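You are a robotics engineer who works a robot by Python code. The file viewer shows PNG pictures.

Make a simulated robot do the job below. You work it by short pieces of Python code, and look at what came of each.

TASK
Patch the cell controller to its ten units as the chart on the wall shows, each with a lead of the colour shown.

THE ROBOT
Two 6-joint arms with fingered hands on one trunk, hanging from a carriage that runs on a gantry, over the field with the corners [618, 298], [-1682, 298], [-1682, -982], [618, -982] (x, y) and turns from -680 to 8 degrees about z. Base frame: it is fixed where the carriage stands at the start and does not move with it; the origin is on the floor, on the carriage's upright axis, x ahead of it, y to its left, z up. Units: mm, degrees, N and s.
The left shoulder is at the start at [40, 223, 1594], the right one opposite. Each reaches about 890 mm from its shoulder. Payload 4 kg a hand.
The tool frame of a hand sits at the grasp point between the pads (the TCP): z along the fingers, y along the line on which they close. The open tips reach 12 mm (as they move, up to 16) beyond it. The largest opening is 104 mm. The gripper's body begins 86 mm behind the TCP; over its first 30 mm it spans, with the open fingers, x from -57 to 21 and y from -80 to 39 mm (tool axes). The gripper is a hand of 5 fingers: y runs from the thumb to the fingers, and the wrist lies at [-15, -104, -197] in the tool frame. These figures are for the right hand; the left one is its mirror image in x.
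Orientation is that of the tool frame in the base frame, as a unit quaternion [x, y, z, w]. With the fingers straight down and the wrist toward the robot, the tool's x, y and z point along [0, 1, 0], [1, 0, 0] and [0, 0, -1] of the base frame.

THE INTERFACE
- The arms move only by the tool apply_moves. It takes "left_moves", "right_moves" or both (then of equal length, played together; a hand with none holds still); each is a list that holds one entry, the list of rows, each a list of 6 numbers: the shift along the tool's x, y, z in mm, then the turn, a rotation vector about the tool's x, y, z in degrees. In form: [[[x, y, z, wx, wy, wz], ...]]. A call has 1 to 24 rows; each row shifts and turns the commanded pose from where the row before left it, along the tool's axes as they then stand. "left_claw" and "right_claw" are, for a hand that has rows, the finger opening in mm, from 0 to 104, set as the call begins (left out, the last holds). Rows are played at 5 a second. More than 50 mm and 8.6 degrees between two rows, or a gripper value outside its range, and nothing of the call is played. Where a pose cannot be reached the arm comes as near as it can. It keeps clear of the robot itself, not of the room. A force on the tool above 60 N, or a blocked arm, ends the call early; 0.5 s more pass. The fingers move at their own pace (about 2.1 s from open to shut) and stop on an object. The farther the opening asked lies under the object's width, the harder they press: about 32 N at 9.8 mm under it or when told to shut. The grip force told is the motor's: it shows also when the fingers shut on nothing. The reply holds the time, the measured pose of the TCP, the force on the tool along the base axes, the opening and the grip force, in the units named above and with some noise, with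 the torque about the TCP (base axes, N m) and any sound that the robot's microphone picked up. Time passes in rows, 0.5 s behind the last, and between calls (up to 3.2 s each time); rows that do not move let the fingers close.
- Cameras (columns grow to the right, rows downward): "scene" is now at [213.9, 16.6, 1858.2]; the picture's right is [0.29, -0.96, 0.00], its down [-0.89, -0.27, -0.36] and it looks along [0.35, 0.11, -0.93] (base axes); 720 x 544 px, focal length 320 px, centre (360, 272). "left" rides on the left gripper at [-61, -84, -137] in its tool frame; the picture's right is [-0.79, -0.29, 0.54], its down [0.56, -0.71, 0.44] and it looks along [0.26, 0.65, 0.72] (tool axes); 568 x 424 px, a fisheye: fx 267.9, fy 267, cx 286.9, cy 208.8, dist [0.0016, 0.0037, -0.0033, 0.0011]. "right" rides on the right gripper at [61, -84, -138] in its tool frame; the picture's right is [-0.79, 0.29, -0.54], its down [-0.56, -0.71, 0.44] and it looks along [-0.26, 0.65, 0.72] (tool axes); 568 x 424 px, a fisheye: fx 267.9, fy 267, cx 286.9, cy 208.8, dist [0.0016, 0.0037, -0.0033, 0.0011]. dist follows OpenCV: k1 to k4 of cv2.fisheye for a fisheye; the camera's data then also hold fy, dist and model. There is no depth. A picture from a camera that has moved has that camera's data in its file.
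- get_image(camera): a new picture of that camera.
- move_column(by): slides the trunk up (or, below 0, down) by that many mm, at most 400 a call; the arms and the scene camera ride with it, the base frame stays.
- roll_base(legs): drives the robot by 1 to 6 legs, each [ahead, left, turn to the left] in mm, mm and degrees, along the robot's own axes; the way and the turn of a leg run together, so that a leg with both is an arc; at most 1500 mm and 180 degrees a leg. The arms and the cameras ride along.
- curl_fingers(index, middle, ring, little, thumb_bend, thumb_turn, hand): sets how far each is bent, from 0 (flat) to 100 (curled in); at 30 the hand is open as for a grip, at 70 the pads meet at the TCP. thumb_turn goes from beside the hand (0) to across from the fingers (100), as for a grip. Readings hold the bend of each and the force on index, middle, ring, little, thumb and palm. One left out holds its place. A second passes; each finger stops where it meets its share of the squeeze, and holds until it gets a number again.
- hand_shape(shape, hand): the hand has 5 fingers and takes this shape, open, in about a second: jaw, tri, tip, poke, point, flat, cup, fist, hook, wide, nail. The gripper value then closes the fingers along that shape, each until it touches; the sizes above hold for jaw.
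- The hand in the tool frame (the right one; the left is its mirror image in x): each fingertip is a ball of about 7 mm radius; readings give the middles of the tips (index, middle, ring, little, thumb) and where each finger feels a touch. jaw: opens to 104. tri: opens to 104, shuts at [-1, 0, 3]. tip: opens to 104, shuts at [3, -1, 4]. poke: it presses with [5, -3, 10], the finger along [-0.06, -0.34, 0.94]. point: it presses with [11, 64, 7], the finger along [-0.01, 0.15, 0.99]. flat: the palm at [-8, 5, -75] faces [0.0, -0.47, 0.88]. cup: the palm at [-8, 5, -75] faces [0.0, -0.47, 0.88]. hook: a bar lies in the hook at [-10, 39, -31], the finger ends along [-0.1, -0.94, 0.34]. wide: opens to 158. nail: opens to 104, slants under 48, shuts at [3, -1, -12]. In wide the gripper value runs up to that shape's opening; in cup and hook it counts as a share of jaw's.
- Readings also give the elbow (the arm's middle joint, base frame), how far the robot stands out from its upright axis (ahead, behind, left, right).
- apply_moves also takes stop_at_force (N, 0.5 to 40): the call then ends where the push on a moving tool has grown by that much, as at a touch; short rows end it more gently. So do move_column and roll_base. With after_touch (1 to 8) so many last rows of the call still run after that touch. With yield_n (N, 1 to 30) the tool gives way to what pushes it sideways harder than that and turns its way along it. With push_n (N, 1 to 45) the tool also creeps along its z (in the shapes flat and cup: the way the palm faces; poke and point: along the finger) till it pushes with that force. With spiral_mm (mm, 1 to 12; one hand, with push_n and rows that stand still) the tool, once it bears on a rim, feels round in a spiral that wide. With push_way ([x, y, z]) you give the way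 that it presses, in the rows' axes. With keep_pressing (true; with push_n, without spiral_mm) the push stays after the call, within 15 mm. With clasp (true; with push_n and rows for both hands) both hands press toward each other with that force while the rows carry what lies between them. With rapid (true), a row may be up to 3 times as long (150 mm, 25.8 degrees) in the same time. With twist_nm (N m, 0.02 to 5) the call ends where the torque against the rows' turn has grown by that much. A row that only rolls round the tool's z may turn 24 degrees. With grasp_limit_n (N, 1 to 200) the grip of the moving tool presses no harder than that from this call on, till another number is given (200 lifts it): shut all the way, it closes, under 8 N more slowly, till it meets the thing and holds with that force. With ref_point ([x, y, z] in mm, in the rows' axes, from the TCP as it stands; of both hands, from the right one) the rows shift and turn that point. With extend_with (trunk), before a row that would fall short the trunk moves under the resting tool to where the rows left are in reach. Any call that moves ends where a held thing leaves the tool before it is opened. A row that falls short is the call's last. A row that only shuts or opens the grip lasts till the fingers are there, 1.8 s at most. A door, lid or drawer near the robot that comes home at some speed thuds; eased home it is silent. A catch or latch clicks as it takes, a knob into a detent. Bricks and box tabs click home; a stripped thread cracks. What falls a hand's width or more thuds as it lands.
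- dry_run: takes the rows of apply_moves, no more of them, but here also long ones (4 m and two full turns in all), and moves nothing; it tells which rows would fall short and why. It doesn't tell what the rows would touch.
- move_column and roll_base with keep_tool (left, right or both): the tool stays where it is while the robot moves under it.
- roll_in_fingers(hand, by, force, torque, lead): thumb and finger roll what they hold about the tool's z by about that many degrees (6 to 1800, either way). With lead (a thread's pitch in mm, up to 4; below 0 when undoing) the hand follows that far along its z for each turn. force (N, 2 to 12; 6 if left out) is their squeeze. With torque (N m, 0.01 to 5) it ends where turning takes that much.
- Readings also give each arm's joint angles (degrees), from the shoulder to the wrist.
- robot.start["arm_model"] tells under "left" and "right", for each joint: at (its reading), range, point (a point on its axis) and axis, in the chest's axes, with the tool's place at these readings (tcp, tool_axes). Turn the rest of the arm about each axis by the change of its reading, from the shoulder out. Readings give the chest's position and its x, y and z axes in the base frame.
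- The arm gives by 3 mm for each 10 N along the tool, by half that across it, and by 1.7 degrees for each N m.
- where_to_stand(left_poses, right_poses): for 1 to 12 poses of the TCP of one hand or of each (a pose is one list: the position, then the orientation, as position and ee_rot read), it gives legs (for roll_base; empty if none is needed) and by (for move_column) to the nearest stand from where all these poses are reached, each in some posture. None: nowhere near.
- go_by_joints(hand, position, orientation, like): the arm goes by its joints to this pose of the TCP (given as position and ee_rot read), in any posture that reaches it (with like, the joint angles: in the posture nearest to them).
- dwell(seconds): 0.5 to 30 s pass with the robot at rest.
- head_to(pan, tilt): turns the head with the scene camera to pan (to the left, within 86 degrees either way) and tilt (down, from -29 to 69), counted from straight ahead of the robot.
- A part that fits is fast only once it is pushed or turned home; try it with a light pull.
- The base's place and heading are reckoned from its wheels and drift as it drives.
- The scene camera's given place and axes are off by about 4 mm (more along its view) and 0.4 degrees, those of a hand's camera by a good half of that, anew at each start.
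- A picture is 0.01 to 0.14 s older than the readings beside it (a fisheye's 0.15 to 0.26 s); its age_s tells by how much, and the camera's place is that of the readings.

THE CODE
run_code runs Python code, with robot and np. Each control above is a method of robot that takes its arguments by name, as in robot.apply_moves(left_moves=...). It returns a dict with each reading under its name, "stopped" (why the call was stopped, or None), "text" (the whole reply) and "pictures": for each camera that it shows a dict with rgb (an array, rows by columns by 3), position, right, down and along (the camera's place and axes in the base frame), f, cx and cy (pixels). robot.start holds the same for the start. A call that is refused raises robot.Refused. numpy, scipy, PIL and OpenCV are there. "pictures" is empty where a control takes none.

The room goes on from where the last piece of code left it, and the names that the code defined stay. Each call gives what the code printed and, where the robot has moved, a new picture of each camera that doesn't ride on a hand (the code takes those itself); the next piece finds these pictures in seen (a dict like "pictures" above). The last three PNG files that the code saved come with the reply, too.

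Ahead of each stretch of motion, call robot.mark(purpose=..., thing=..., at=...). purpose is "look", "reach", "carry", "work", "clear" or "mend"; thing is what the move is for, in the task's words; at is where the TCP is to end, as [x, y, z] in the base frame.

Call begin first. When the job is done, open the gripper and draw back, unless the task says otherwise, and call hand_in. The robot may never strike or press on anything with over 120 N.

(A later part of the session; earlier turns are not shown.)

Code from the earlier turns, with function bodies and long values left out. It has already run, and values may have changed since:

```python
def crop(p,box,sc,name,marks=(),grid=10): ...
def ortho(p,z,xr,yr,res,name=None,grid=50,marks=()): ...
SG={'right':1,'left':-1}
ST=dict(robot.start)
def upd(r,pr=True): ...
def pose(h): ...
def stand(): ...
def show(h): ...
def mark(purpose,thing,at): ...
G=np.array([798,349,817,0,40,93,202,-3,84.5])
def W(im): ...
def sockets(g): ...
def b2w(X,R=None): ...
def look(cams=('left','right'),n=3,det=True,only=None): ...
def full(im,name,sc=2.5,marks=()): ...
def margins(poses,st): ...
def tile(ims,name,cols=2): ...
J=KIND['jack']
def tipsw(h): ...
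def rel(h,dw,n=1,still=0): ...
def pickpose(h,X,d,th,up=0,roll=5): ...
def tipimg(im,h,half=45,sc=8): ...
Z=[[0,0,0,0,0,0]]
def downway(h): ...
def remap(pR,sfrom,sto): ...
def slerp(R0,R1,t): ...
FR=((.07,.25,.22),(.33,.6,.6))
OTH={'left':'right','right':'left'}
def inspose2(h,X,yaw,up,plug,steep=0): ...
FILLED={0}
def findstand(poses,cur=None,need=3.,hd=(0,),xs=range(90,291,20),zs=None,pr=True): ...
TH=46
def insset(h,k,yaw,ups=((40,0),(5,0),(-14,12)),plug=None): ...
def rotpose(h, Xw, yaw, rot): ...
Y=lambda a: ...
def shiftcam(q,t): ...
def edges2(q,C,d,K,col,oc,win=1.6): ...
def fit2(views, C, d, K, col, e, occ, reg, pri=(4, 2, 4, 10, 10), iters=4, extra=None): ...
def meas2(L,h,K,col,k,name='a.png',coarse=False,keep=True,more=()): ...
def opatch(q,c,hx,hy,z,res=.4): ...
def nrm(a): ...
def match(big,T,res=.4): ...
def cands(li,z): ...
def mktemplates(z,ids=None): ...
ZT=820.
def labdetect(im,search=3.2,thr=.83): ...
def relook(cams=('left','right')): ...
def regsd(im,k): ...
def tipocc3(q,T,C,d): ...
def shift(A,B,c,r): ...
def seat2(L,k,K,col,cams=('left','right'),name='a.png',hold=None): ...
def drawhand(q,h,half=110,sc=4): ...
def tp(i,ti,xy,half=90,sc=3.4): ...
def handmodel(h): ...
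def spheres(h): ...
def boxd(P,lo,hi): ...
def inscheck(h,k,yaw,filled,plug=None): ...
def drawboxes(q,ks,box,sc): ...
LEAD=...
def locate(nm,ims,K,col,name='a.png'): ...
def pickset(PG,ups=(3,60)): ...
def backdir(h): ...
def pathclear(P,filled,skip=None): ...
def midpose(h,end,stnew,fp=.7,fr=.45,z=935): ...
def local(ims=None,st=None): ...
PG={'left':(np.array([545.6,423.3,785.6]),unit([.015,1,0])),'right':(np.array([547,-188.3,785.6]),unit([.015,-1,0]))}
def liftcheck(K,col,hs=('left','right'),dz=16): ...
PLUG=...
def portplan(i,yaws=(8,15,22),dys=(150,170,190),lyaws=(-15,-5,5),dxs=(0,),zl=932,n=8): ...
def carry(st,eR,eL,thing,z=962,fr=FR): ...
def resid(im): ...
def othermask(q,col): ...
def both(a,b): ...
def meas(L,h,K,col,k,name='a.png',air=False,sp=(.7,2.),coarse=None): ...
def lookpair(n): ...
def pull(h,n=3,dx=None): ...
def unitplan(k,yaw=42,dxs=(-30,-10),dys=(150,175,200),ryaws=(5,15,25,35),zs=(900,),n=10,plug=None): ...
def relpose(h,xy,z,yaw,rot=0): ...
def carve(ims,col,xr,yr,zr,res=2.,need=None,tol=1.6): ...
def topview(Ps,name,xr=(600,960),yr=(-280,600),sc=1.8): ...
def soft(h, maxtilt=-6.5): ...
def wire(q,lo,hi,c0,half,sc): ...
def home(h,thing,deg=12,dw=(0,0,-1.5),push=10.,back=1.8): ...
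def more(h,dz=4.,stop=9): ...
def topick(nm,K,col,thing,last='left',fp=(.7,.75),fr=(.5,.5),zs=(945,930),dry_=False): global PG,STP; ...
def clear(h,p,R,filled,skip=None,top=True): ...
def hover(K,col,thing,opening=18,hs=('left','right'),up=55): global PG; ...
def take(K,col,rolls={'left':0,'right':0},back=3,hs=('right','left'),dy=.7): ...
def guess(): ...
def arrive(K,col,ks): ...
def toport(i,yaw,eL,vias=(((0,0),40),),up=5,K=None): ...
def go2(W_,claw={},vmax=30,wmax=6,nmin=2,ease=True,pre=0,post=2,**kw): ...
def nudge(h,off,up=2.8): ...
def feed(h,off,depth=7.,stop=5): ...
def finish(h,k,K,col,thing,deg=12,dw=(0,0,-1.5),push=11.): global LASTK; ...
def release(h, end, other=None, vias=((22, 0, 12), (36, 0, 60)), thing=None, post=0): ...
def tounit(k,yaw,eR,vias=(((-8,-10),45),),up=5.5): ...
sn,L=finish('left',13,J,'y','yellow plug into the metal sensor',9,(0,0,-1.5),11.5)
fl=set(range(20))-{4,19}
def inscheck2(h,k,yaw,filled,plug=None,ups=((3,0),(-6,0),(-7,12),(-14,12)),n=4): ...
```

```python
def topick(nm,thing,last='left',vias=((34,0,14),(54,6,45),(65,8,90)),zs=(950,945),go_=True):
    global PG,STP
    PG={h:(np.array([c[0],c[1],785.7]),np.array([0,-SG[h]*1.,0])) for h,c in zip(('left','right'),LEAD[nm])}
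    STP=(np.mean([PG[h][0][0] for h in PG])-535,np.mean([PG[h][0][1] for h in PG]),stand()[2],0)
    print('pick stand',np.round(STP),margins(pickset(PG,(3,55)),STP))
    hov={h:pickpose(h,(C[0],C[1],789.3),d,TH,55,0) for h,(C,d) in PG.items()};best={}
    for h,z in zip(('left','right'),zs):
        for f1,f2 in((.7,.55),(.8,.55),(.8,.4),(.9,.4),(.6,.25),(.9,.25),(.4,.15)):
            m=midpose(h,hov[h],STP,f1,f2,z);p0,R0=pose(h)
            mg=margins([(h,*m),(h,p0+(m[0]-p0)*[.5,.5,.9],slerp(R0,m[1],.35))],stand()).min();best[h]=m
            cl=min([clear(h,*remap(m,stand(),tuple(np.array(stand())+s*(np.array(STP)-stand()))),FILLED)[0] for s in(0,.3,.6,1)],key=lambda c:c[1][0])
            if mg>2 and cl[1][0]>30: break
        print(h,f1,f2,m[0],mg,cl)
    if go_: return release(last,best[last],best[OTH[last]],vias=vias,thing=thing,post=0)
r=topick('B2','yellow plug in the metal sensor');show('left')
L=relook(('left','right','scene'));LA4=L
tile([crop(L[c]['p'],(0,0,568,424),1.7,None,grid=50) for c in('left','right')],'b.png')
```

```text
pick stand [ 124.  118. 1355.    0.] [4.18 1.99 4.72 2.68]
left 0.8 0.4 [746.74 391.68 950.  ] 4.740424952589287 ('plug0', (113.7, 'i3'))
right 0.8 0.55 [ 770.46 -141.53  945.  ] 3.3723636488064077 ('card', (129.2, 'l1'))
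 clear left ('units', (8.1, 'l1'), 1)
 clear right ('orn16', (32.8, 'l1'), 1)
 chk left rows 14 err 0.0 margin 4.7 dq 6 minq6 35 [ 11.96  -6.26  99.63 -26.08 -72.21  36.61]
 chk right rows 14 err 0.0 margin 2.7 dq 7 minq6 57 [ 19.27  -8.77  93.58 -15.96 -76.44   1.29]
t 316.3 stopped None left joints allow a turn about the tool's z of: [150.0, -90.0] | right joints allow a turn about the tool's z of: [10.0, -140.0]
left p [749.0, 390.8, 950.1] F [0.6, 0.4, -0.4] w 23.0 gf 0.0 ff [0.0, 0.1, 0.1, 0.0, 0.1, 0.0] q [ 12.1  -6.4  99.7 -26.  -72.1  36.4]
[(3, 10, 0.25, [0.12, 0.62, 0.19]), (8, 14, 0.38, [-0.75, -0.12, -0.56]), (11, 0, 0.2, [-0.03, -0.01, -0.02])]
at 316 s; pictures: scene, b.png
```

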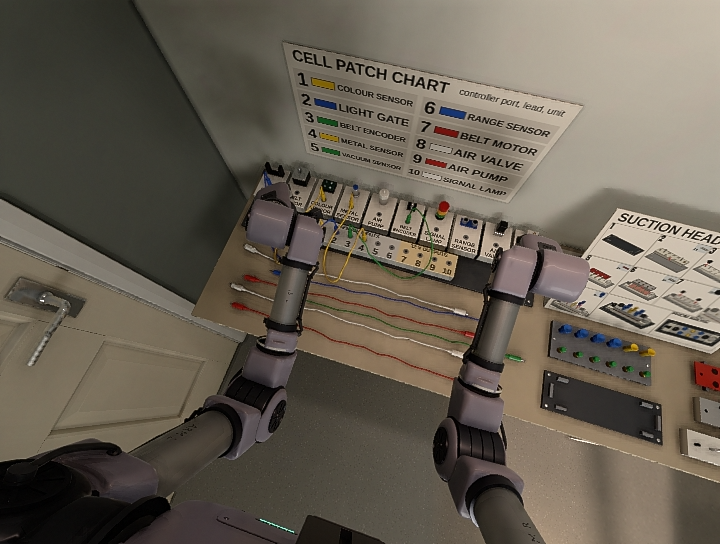

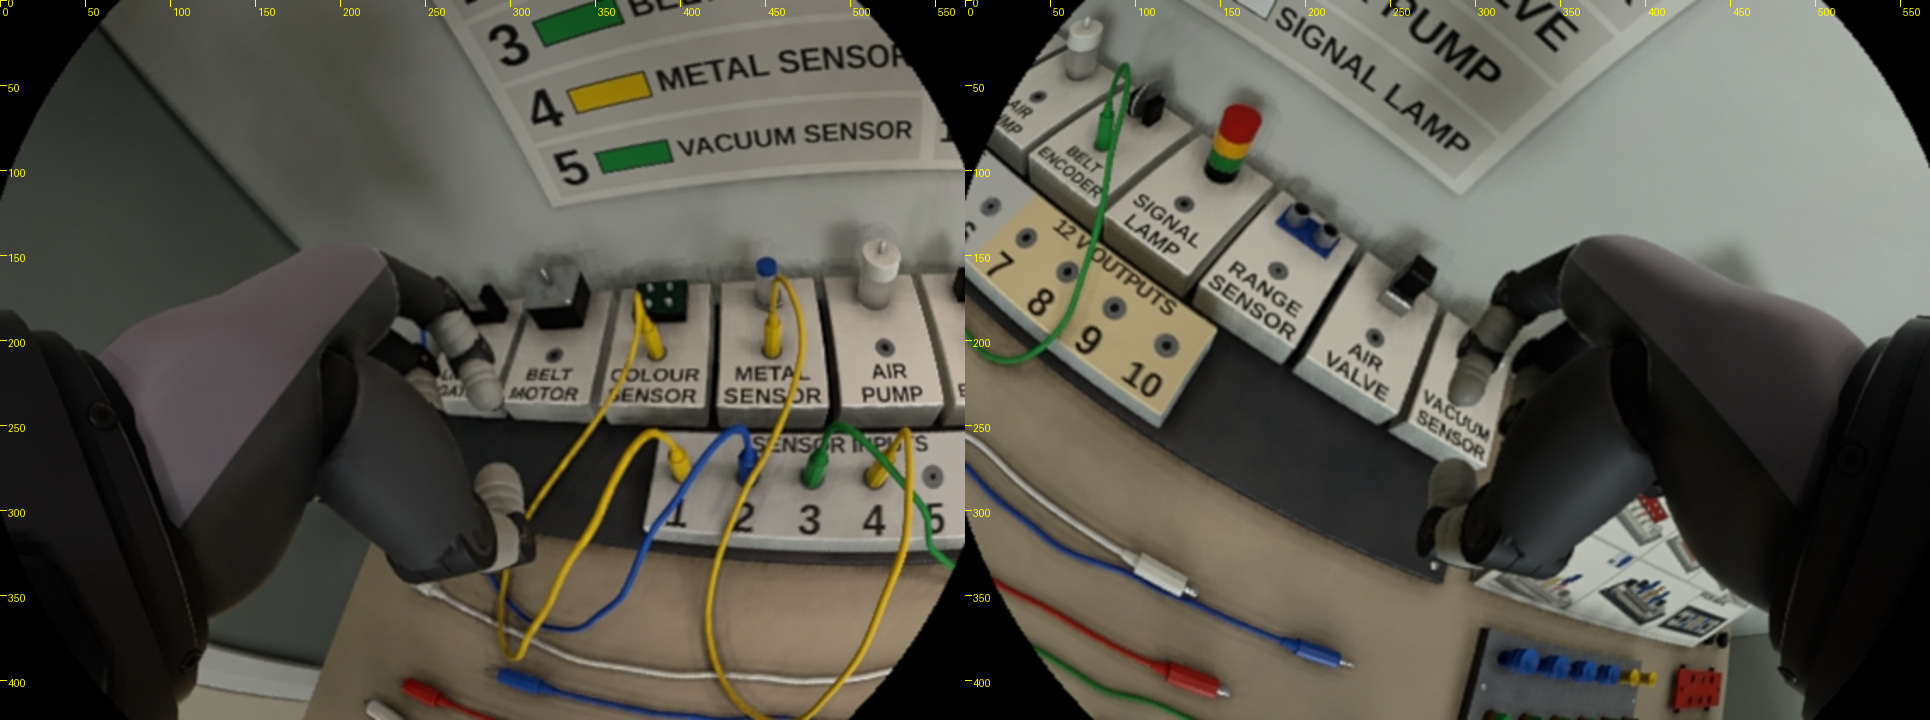

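```python
mktemplates(ZT)
L=hover(J,'b','blue lead')
ortho(W(L['scene']),784,(480,800),(-270,600),.55,'c.png',grid=50);
```

```text
t 317.6 stopped None 
stand [ 123.9  119.1 1354.     0.1]
[(12, 0, 0.17, [0.0, 0.01, 0.03])]
 chk left rows 11 err 0.0 margin 0.6 dq 7 minq6 48 [  5.3   -9.27  70.22 -75.28 -47.71  32.18]
 chk right rows 11 err 0.0 margin 1.4 dq 9 minq6 48 [ 10.98  -8.14  63.17 -75.26 -47.98  34.33]
t 320.3 stopped None left joints allow a turn about the tool's z of: [150.0, -70.0] | right joints allow a turn about the tool's z of: [60.0, -130.0]
[(0, 0, 0.0, [0.0, 0.0, 0.0]), (0, 0, 0.0, [0.0, 0.0, 0.0]), (12, 0, 0.22, [0.01, 0.01, 0.06])]
plug [644.89 423.32 785.81] [-0.01  1.   -0.02] rms 0.52 [42]
plug [ 677.41 -188.66  786.26] [-0.   -1.   -0.01] rms 0.53 [42]
at 320 s; pictures: scene, a.png, b.png, c.png
```

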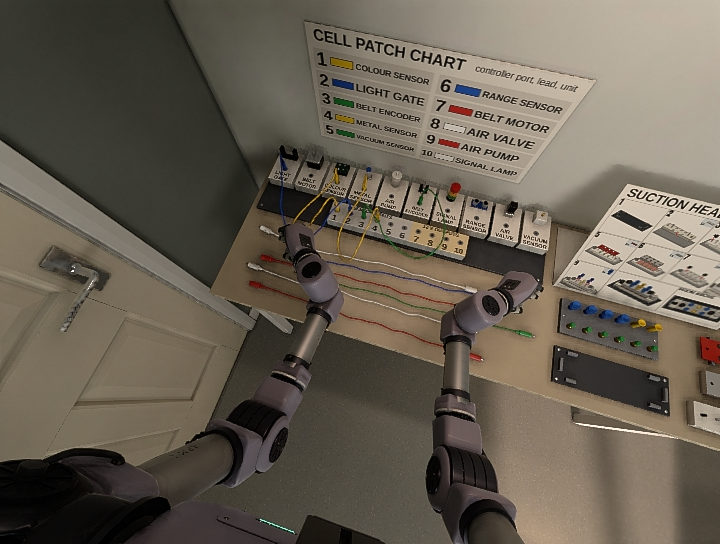

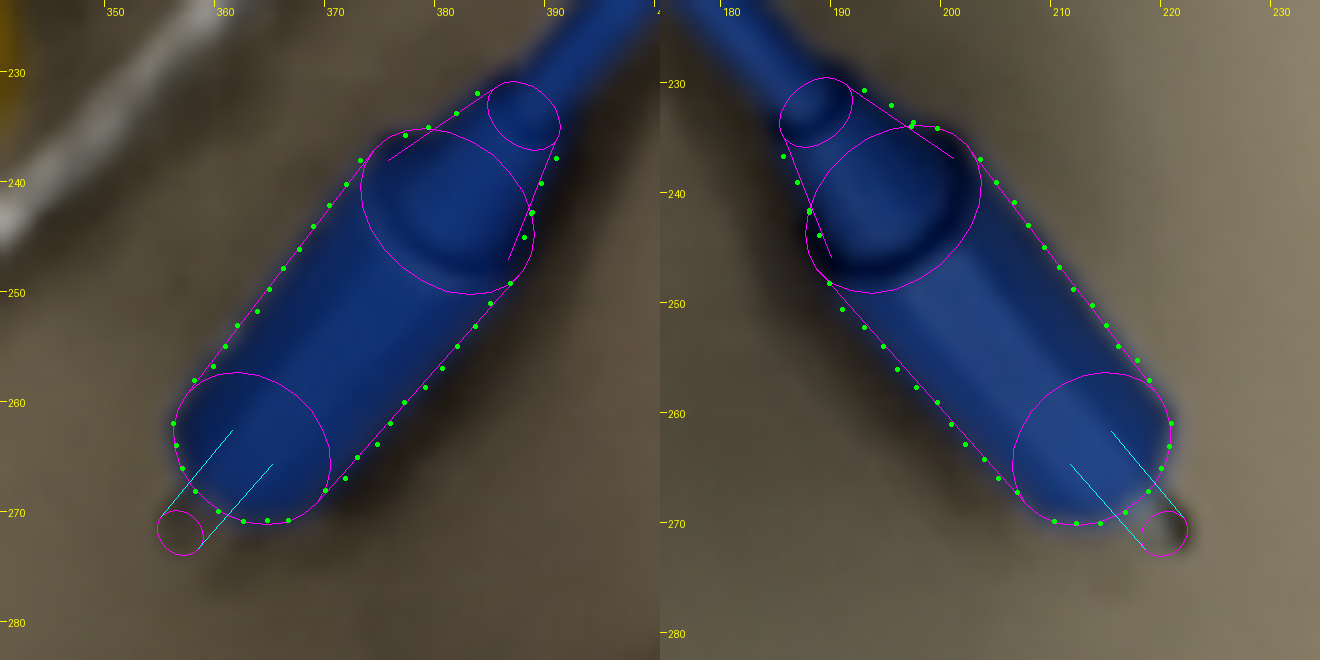

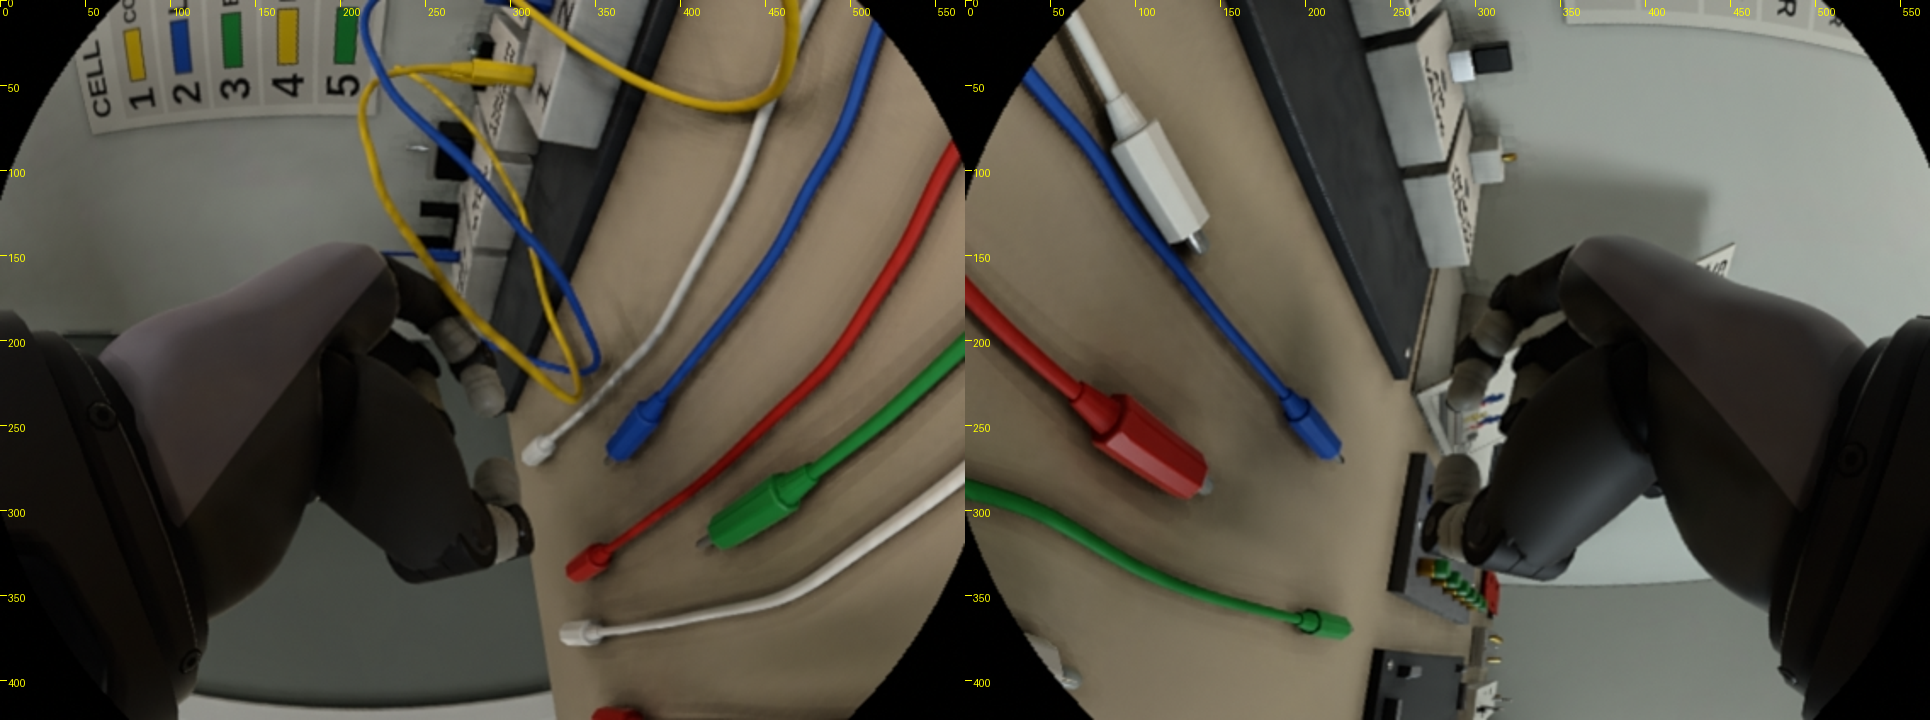

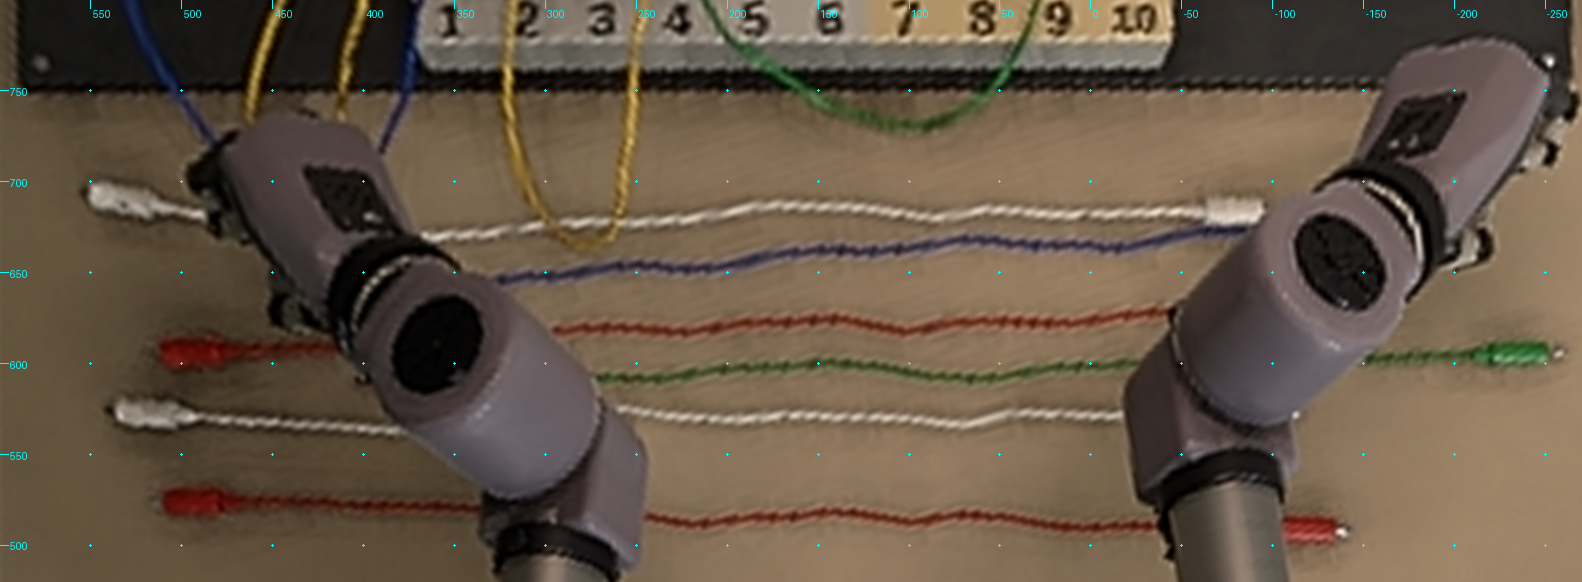

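```python
import inspect
L=relook(('left','right','scene'))
tile([crop(L[c]['p'],(0,0,568,424),1.7,None,grid=50) for c in('left','right')],'b.png')
full(L['scene'],'c.png',2)
```

```text
[(0, 0, 0.0, [0.0, 0.0, 0.0]), (0, 0, 0.0, [0.0, 0.0, 0.0]), (12, 0, 0.23, [0.01, 0.02, 0.05])]
at 320 s; pictures: b.png, c.png
```

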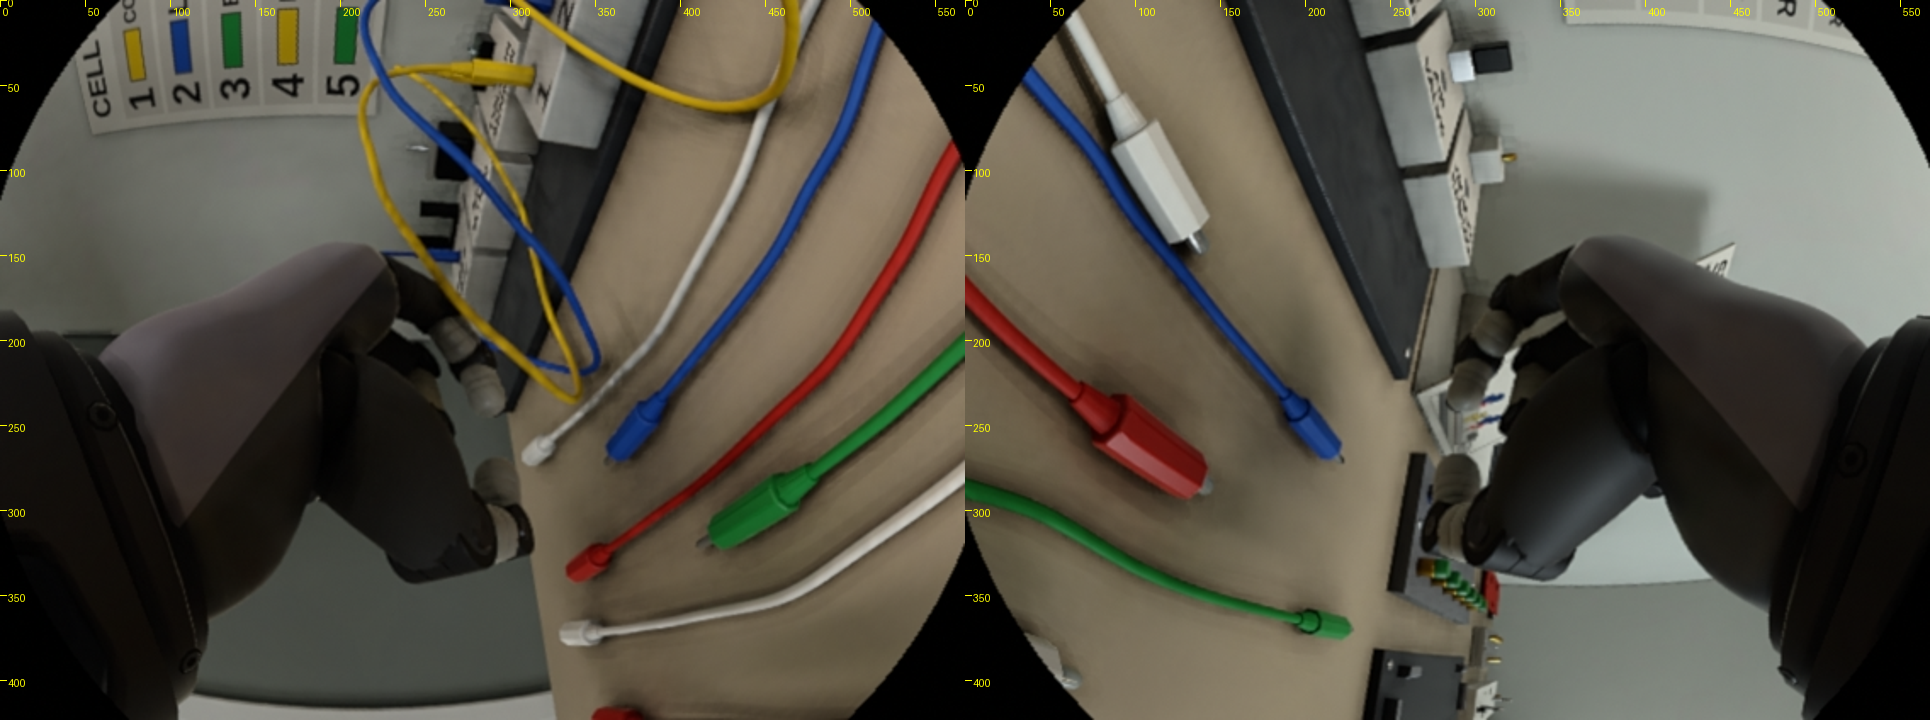

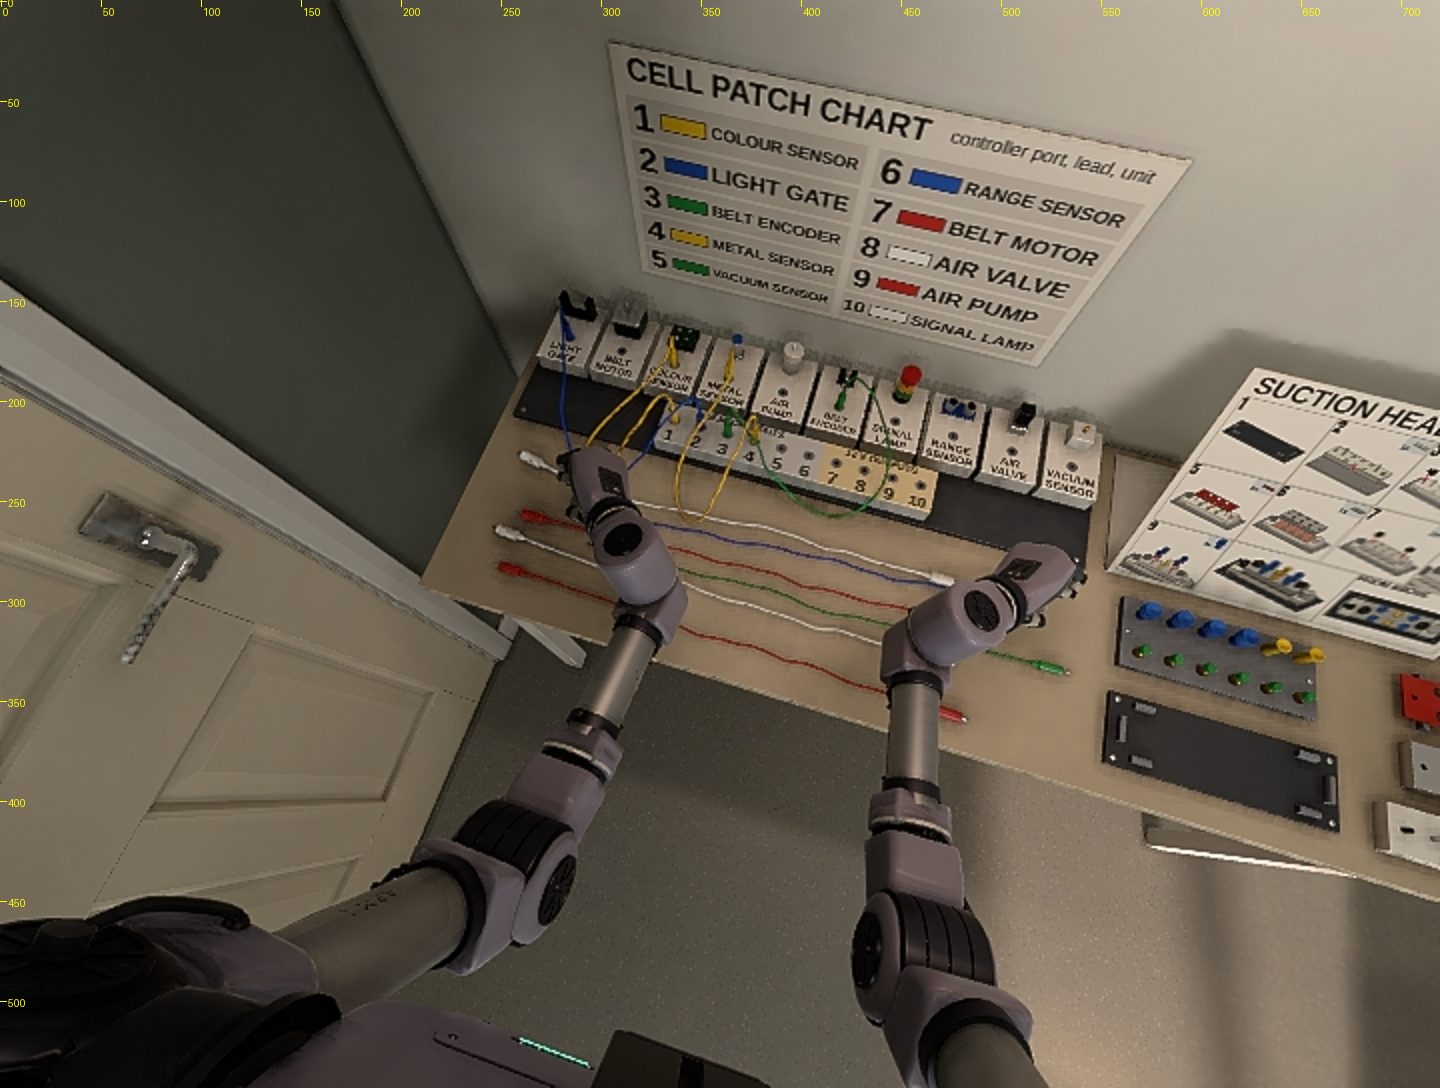

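```python
mark('reach','blue lead for port 6',pickpose('right',(*PG['right'][0][:2],789.3),PG['right'][1],TH,0,0)[0])
print(take(J,'b'))
```

```text
chk right rows 5 err 0.0 margin 3.0 dq 5 minq6 45 [ 14.08  -6.24  48.67 -83.98 -45.29  49.68]
 chk left rows 5 err 0.0 margin 1.8 dq 4 minq6 45 [  8.07  -7.28  56.57 -83.41 -45.41  46.95]
t 323.0 stopped None left joints allow a turn about the tool's z of: [130.0, -50.0] | right joints allow a turn about the tool's z of: [40.0, -110.0]
right p [678.2, -199.7, 786.3] F [-0.3, -0.1, 0.8] w 17.3 gf 0.2 ff [0.0, 0.1, 0.0, 0.0, 0.0, 0.1] q [ 14.7  -5.9  47.7 -84.3 -45.3  50.5]
[[ 696.31 -188.7   793.08]
 [ 663.01 -187.86  791.98]]
left p [642.8, 434.2, 783.7] F [-0.4, -0.5, 0.3] w 16.3 gf 0.0 ff [0.1, 0.0, 0.0, 0.0, 0.1, 0.0] q [  7.8  -7.1  56.7 -83.  -45.2  46.6]
[[659.79 421.81 789.63]
 [626.95 422.99 790.22]]
right pressed tips z [787.86 787.64] F [-1.3, 0.6, 6.0] ff [4.2, 0.0, 0.0, 0.0, 2.2, 0.1] contact at [ 679.3  -190.27] None
right shut tips z [788.19 790.23] w 9.3 ff [8.6, 0.0, 0.0, 0.0, 3.2, 0.0] None
left pressed tips z [790.19 790.65] F [-0.9, 0.9, 5.6] ff [0.0, 0.0, 0.0, 0.0, 0.1, 0.1] contact at [662.94 421.5 ] None
left shut tips z [789.74 792.04] w 7.5 ff [3.4, 0.0, 0.0, 0.0, 3.7, 0.0] None
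t 331.7 stopped None left joints allow a turn about the tool's z of: [130.0, -50.0] | right joints allow a turn about the tool's z of: [40.0, -110.0]
left p [643.6, 430.5, 796.5] F [0.9, 0.7, 0.0] w 5.3 gf 5.5 ff [5.4, 0.0, 0.1, 0.0, 5.3, 0.1] q [  7.2  -8.   59.9 -81.3 -45.9  43.1]
 inhand C [-4.96 -2.93 -7.32] d [0.71 0.15 0.69] along 2.5 below tips 4.9 e off -0.4 tilt n -2.3 e 1.8
right p [677.5, -196.5, 795.5] F [-0.1, 0.3, 1.3] w 7.6 gf 5.4 ff [4.4, 0.0, 0.0, 0.0, 4.5, 0.0] q [ 13.8  -6.6  50.8 -82.6 -45.9  47.4]
 inhand C [ 3.92  0.1  -9.36] d [-0.75  0.09  0.65] along 2.9 below tips 2.5 e off 0.7 tilt n -5.2 e -2.3
True
at 332 s; pictures: scene, a.png
```

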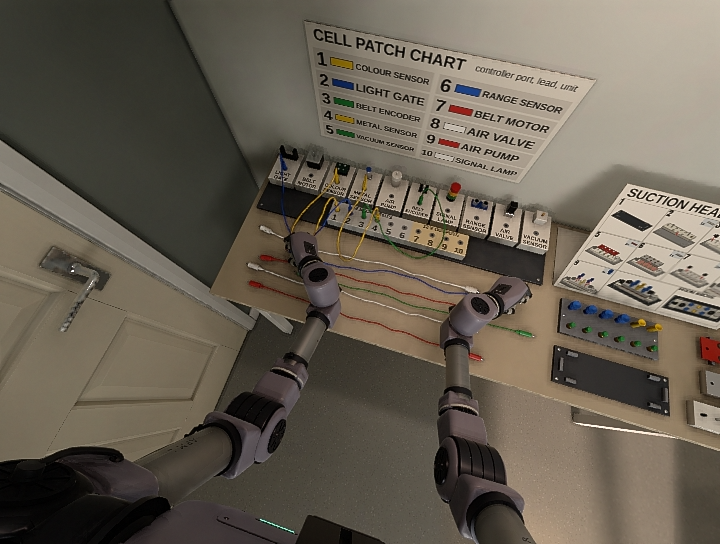

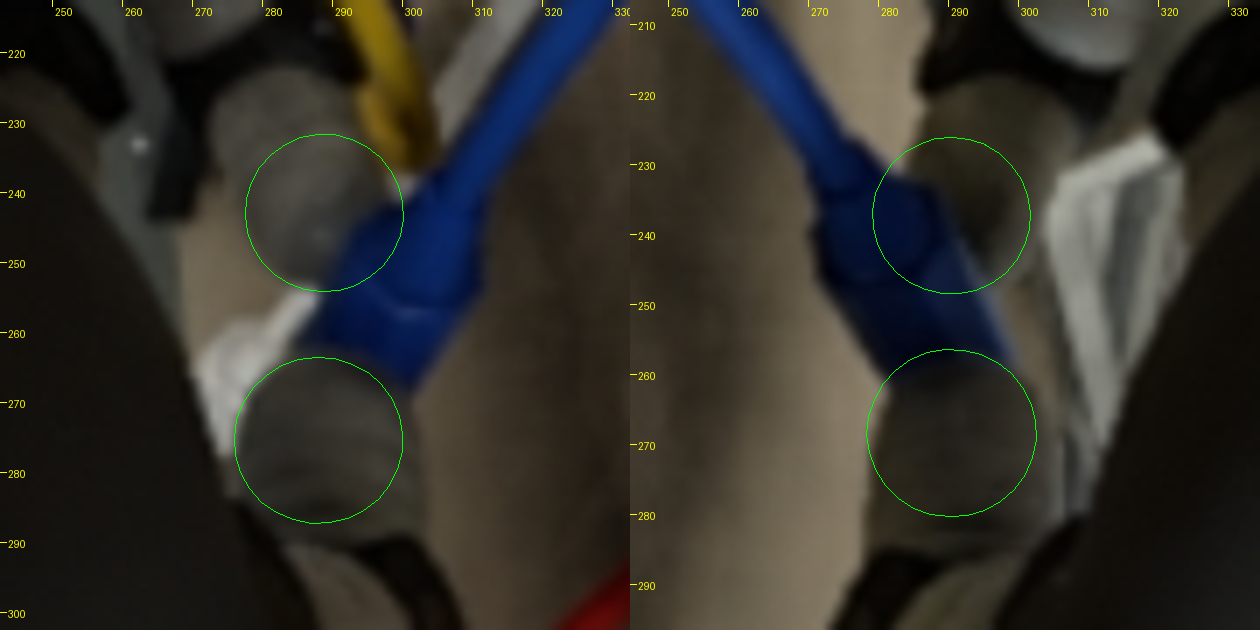

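```python
L=relook(('left','right','scene'))
full(L['left'],'b.png',2.5)
crop(L['scene']['p'],(250,190,370,290),9,'c.png',grid=20)
print(tipsw('left'),ST['left_fingertips'])
print({k:v for k,v in ST.items() if 'left' in k and 'touch' in k})
p,R=pose('left');print(clear('left',p+[0,0,-12],R,FILLED)[:4])
pw,Rw=b2w(p,R);print(np.array(ST['left_fingertips'])@Rw.T+pw)
p,R=pose('right');pw,Rw=b2w(p,R);print(np.array(ST['right_fingertips'])@Rw.T+pw)
```

```text
[(0, 0, 0.0, [0.0, 0.0, 0.0]), (0, 0, 0.0, [0.0, 0.0, 0.0]), (12, 0, 0.23, [-0.0, 0.02, 0.06])]
[[653.62 417.94 801.01]
 [632.31 419.28 804.04]] [[-7.0, 8.0, -11.8], [10.0, -2.7, -57.8], [26.8, -4.2, -64.3], [42.8, -7.0, -69.3], [0.1, -12.3, -13.4]]
{'left_touch': [[-3.7, 4.6, -6.8], None, None, None, [-3.6, -7.3, -7.2]]}
[('ctrl', (64.8, 'i1')), ('plug0', (101.6, 'i1')), ('plug1', (117.6, 'i1')), ('units', (141.6, 'i1'))]
[[653.62 417.94 801.01]
 [638.89 395.38 843.36]
 [634.08 402.08 859.45]
 [628.17 409.16 873.73]
 [632.31 419.28 804.04]]
[[ 690.12 -184.14  800.29]
 [ 673.41 -161.62  843.09]
 [ 668.24 -167.85  858.48]
 [ 662.66 -174.75  872.83]
 [ 668.84 -184.09  802.66]]
at 332 s; pictures: b.png, c.png
```

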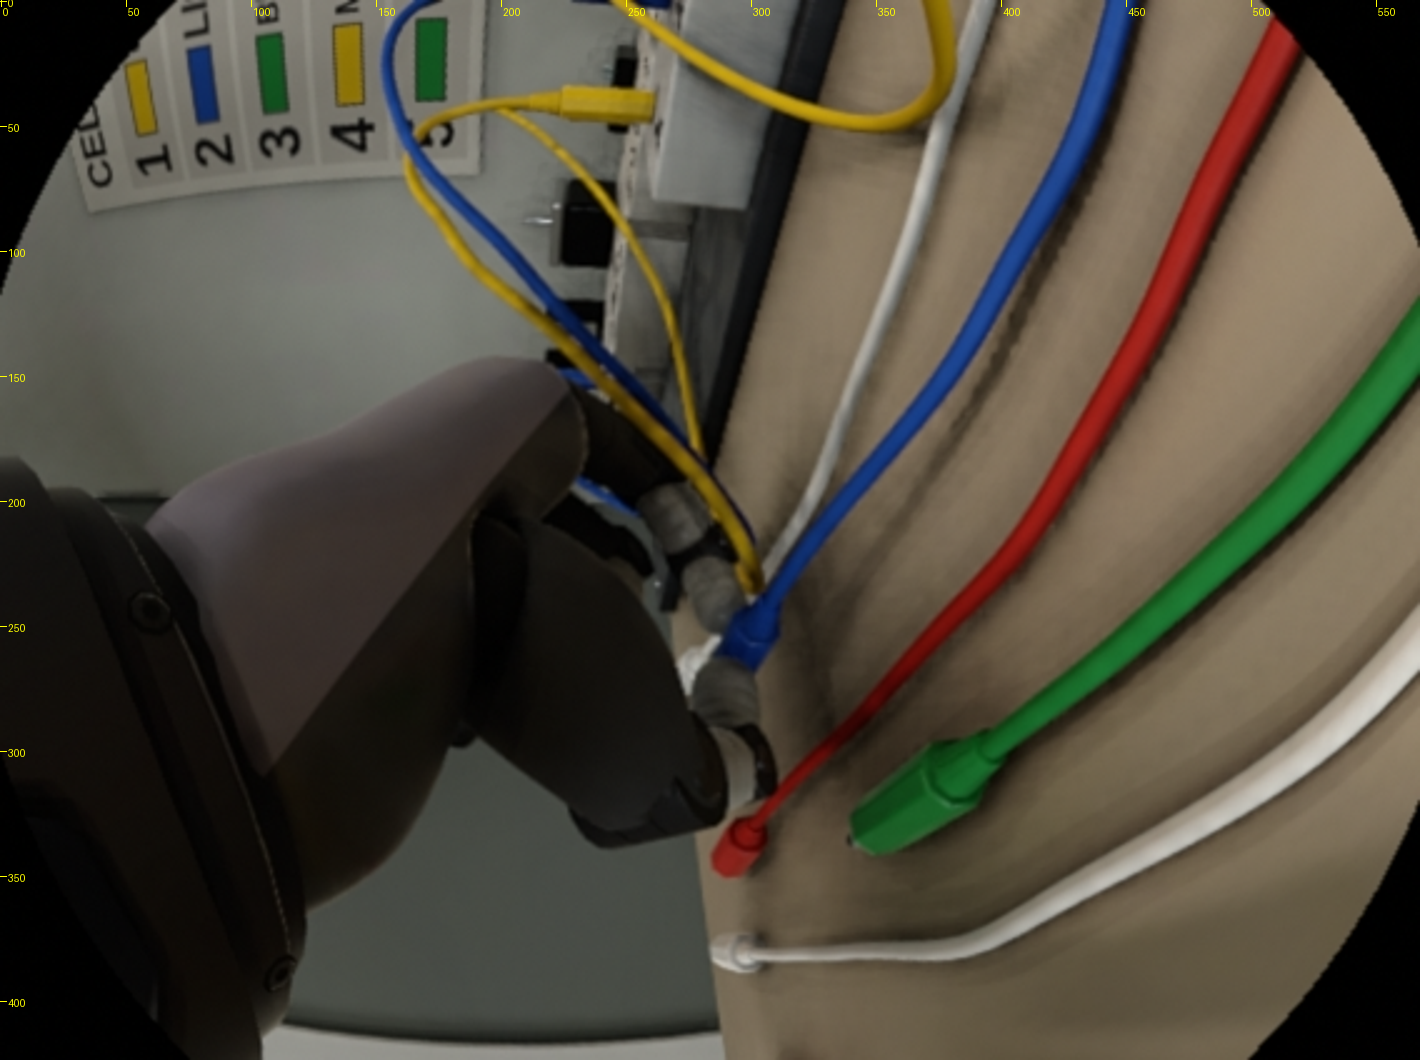

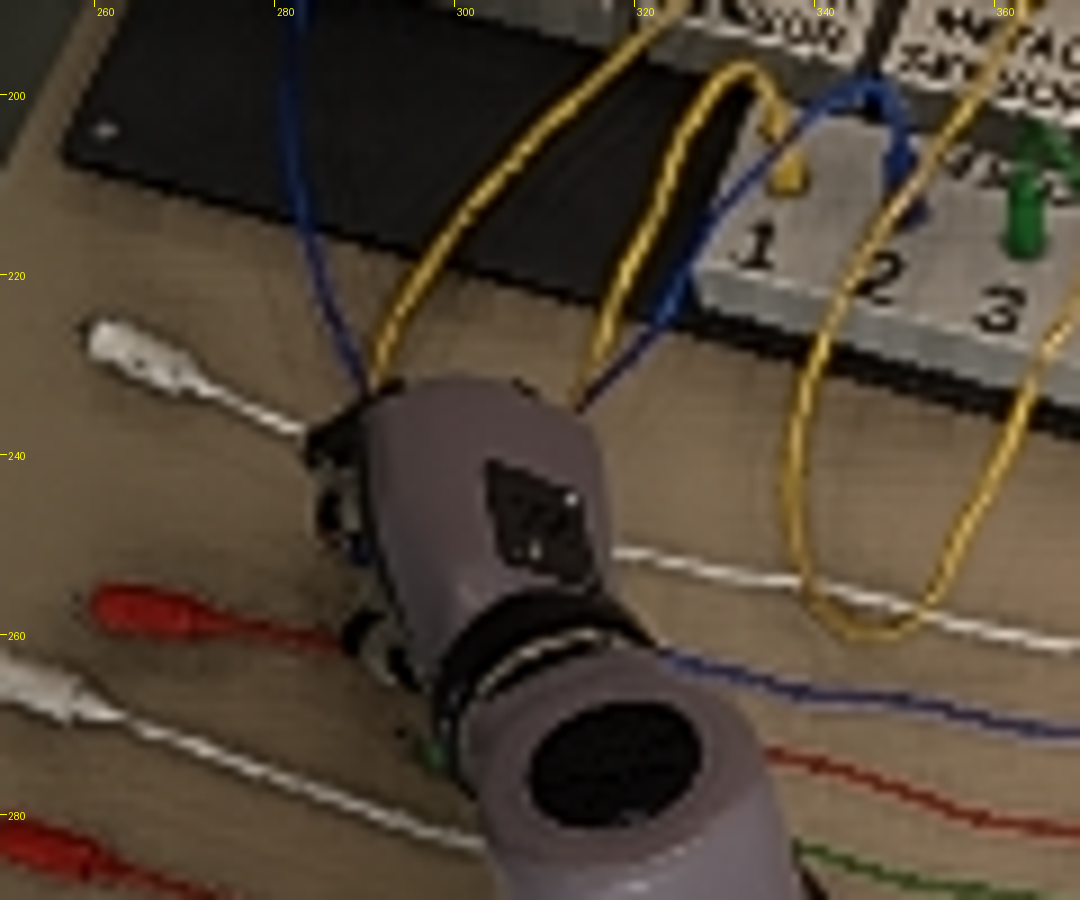

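```python
print(ST['right_touch'],np.array(ST['right_fingertips'])[[0,4]])
print(ST['left_touch'],np.array(ST['left_fingertips'])[[0,4]])
KK=J;guess();X=sockets(G)
print(PLUG)
portplan(5,yaws=(0,6,12),dys=(170,),lyaws=(20,),zl=928)
for y in (0,6,12,20): print(y,inscheck2('right',5,y,FILLED,PLUG['right']))
print(X[5],X[17])
```

```text
[[6.0, 5.4, -10.8], None, None, None, [2.4, -5.7, -12.4]] [[  7.3   9.8 -12.1]
 [  1.5 -10.7 -14.3]]
[[-3.7, 4.6, -6.8], None, None, None, [-3.6, -7.3, -7.2]] [[ -7.    8.  -11.8]
 [  0.1 -12.3 -13.4]]
{'left': (array([18.61,  1.49, 11.14]), array([0.73, 0.12, 0.67])), 'right': (array([-17.66,   3.19,  10.54]), array([-0.73,  0.12,  0.67]))}
(297, [120.0, 112.7, 1354.6, 7.3], 6, np.float64(5.1), 0, 170, 20, np.float64(7.5), [430.0, 337.0])
(297, [120.0, 142.7, 1354.6, 7.3], 0, np.float64(4.8), 0, 170, 20, np.float64(3.9), [430.0, 337.0])
(297, [120.0, 193.0, 1354.6, 0.0], 0, np.float64(5.4), 0, 170, 20, np.float64(3.5), [430.0, 337.0])
(297, [120.0, 82.7, 1354.6, 7.3], 12, np.float64(3.2), 0, 170, 20, np.float64(11.2), [430.0, 337.0])
(297, [120.0, 163.0, 1354.6, 0.0], 6, np.float64(2.9), 0, 170, 20, np.float64(7.2), [430.0, 337.0])
(297, [160.0, 163.0, 1354.6, 0.0], 12, np.float64(2.6), 0, 170, 20, np.float64(4.3), [430.0, 337.0])
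(297, [160.0, 112.7, 1354.6, 7.3], 12, np.float64(2.3), 0, 170, 20, np.float64(4.9), [430.0, 337.0])
0 [('ctrl', (1.7, 'l1')), ('units', (18.6, 'i2')), ('plug15', (30.9, 'i1')), ('orn15', (68.3, 'i1'))]
6 [('ctrl', (1.7, 'l1')), ('units', (18.4, 'i2')), ('plug15', (29.9, 'i1')), ('orn15', (66.8, 'i1'))]
12 [('ctrl', (1.7, 'l1')), ('units', (14.4, 'l1')), ('plug15', (29.6, 'i1')), ('orn15', (65.5, 'i1'))]
20 [('ctrl', (2.1, 'l1')), ('units', (8.4, 'l1')), ('plug15', (30.1, 'i1')), ('orn16', (62.4, 'p3'))]
[795.35 143.   820.28] [887.1  -46.67 820.28]
at 332 s; pictures: none, as the robot has not moved
```

```python
mark('mend','blue lead for port 6',pose('left')[0]+[-4,0,-14])
r=upd(robot.apply_moves(left_moves=[rel('left',(-4,1,-11),3,0)],stop_at_force=4));show('left');print(tipsw('left'))
r=upd(robot.apply_moves(left_moves=[Z*6],left_claw=11,push_n=5,push_way=downway('left')),False)
show('left');print(tipsw('left'),ST['left_touch'])
if tipsw('left')[:,2].mean()<789.6:
    r=upd(robot.apply_moves(left_moves=[Z*6],left_claw=0,grasp_limit_n=5,push_n=5,push_way=downway('left')),False)
    show('left');print(tipsw('left'),ST['left_touch'])
    L=liftcheck(J,'b',hs=('left',));print(ST['left_touch'],np.array(ST['left_fingertips'])[[0,4]])
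else:
    L=look(det=False);tile([tipimg(L['left'],'left',50,7)],'a.png')
```

```text
t 332.8 stopped None left joints allow a turn about the tool's z of: [130.0, -50.0]
left p [638.3, 431.6, 787.0] F [-0.4, 0.0, 0.4] w 5.3 gf 5.8 ff [5.3, 0.0, 0.1, 0.0, 5.2, 0.0] q [  7.1  -7.5  57.9 -82.9 -45.3  46. ]
[[648.33 419.03 791.48]
 [627.02 420.35 794.53]]
left p [640.0, 432.5, 782.8] F [-0.7, 0.3, 4.3] w 11.3 gf 0.1 ff [3.8, 0.1, 0.0, 0.0, 0.1, 0.0] q [  7.5  -7.3  56.5 -83.7 -45.1  47.5]
[[654.29 419.88 788.  ]
 [626.85 421.33 789.58]] [[-9.8, 6.7, -5.4], None, None, None, None]
left p [641.4, 432.5, 782.5] F [0.7, 0.3, 6.0] w 7.2 gf 4.7 ff [10.5, 0.0, 0.0, 0.0, 5.1, 0.0] q [  7.6  -7.3  56.3 -83.9 -45.1  47.7]
[[653.37 419.59 787.04]
 [631.35 421.21 789.66]] [[-7.2, 4.8, -7.7], None, None, None, [-2.2, -5.9, -10.0]]
t 337.9 stopped None left joints allow a turn about the tool's z of: [130.0, -60.0]
left p [640.3, 428.1, 796.5] F [1.2, -0.2, -0.6] w 5.5 gf 5.6 ff [5.3, 0.0, 0.0, 0.1, 5.3, 0.0] q [  6.5  -8.2  60.5 -81.9 -45.8  43.6]
 inhand C [-3.09 -0.72 -7.3 ] d [0.67 0.17 0.72] along 4.0 below tips 3.0 e off -0.6 tilt n 0.1 e 3.2
[[-4.7, 4.9, -9.5], None, None, None, [-1.9, -6.2, -10.0]] [[ -7.2  10.5 -11.3]
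 [ -0.4 -11.1 -13.2]]
at 338 s; pictures: scene, a.png
```

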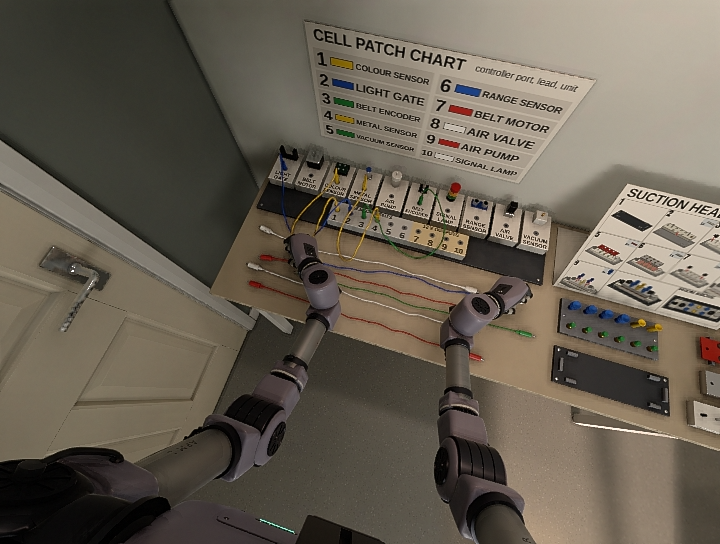

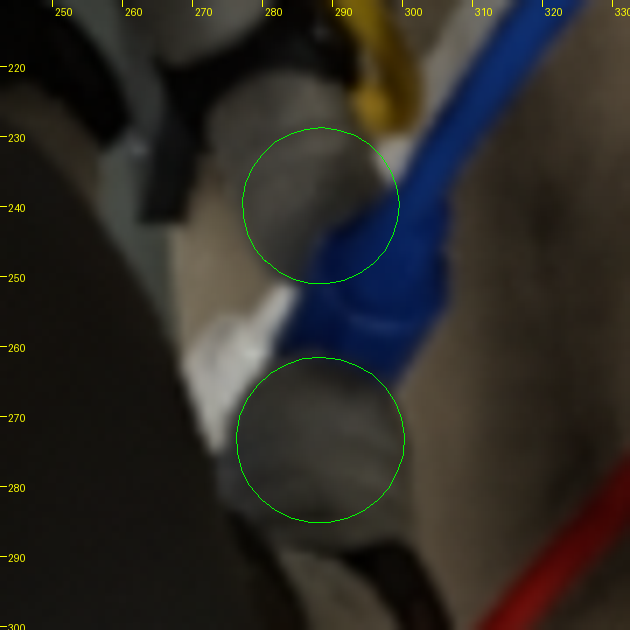

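```python
KK=J;guess();X=sockets(G)
st=(142,178,stand()[2],0)
eR=inspose2('right',X[5],5,7,PLUG['right']);eL=rotpose('left',(795,313,938),20,0)
print(margins(insset('right',5,5,((80,0),(5,0),(-14,12)),PLUG['right']),st),margins([('left',*eL)],st))
ok=carry(st,eR,eL,'blue lead to port 6');print(ok)
if ok: L=arrive(J,'b',(17,5))
```

```text
[4.22 7.19 3.62] [3.48]
 chk right rows 20 err 0.0 margin 3.2 dq 10 minq6 45 [ 30.21 -11.52  72.65  25.19 -63.53  22.2 ]
 chk left rows 20 err 0.0 margin 1.4 dq 8 minq6 46 [ 22.08  -9.7   83.9    4.96 -57.97  45.42]
t 340.4 stopped stopped in row 11 (right hand): the held thing left the tool; the commanded pose is now the measured one left joints allow a turn about the tool's z of: [190.0, -20.0] | right joints allow a turn about the tool's z of: [120.0, -120.0] | heard: thud | stopped in row 11 (right hand): the held thing left the tool; the commanded pose is now the measured one
right p [699.0, -131.7, 869.7] F [-0.7, -0.4, 0.6] w 0.0 gf 5.4 ff [0.1, 0.0, 0.1, 0.1, 0.0, 0.1] q [ 15.3  -5.4  85.2 -12.7 -63.4  10.3]
left p [671.5, 390.2, 873.4] F [-0.3, -0.8, 0.0] w 5.4 gf 5.4 ff [4.9, 0.0, 0.1, 0.1, 5.0, 0.0] q [  8.5  -7.6  90.  -25.1 -58.7  23.7]
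False
at 341 s; pictures: scene
```

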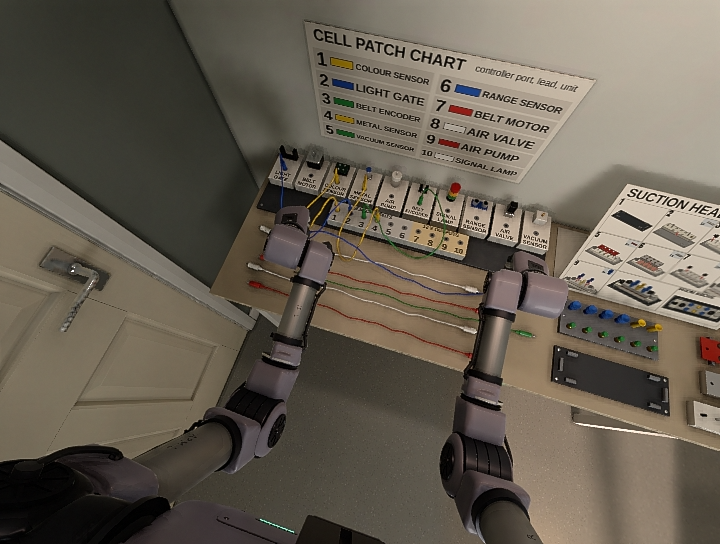

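```python
L=relook(('left','right','scene'))
tile([crop(L[c]['p'],(0,0,568,424),1.7,None,grid=50) for c in('left','right')],'b.png')
crop(L['scene']['p'],(250,170,560,370),5,'c.png',grid=20)
print(tipsw('left'),tipsw('right'),ST['left_touch'],ST['right_touch'])
print(FR)
```

```text
[(2, 9, 0.33, [-0.06, -0.62, 0.11]), (9, 15, 0.43, [0.17, 0.37, -0.53]), (12, 0, 0.17, [-0.03, 0.02, 0.03])]
[[682.68 385.73 885.07]
 [661.18 384.55 885.32]] [[ 706.89 -126.85  880.36]
 [ 693.38 -130.16  883.31]] [[-6.4, 5.0, -10.0], None, None, None, [-1.3, -6.5, -10.5]] [[5.8, 5.3, -9.9], None, None, None, [2.8, -6.6, -11.8]]
((0.07, 0.25, 0.22), (0.33, 0.6, 0.6))
at 341 s; pictures: b.png, c.png
```

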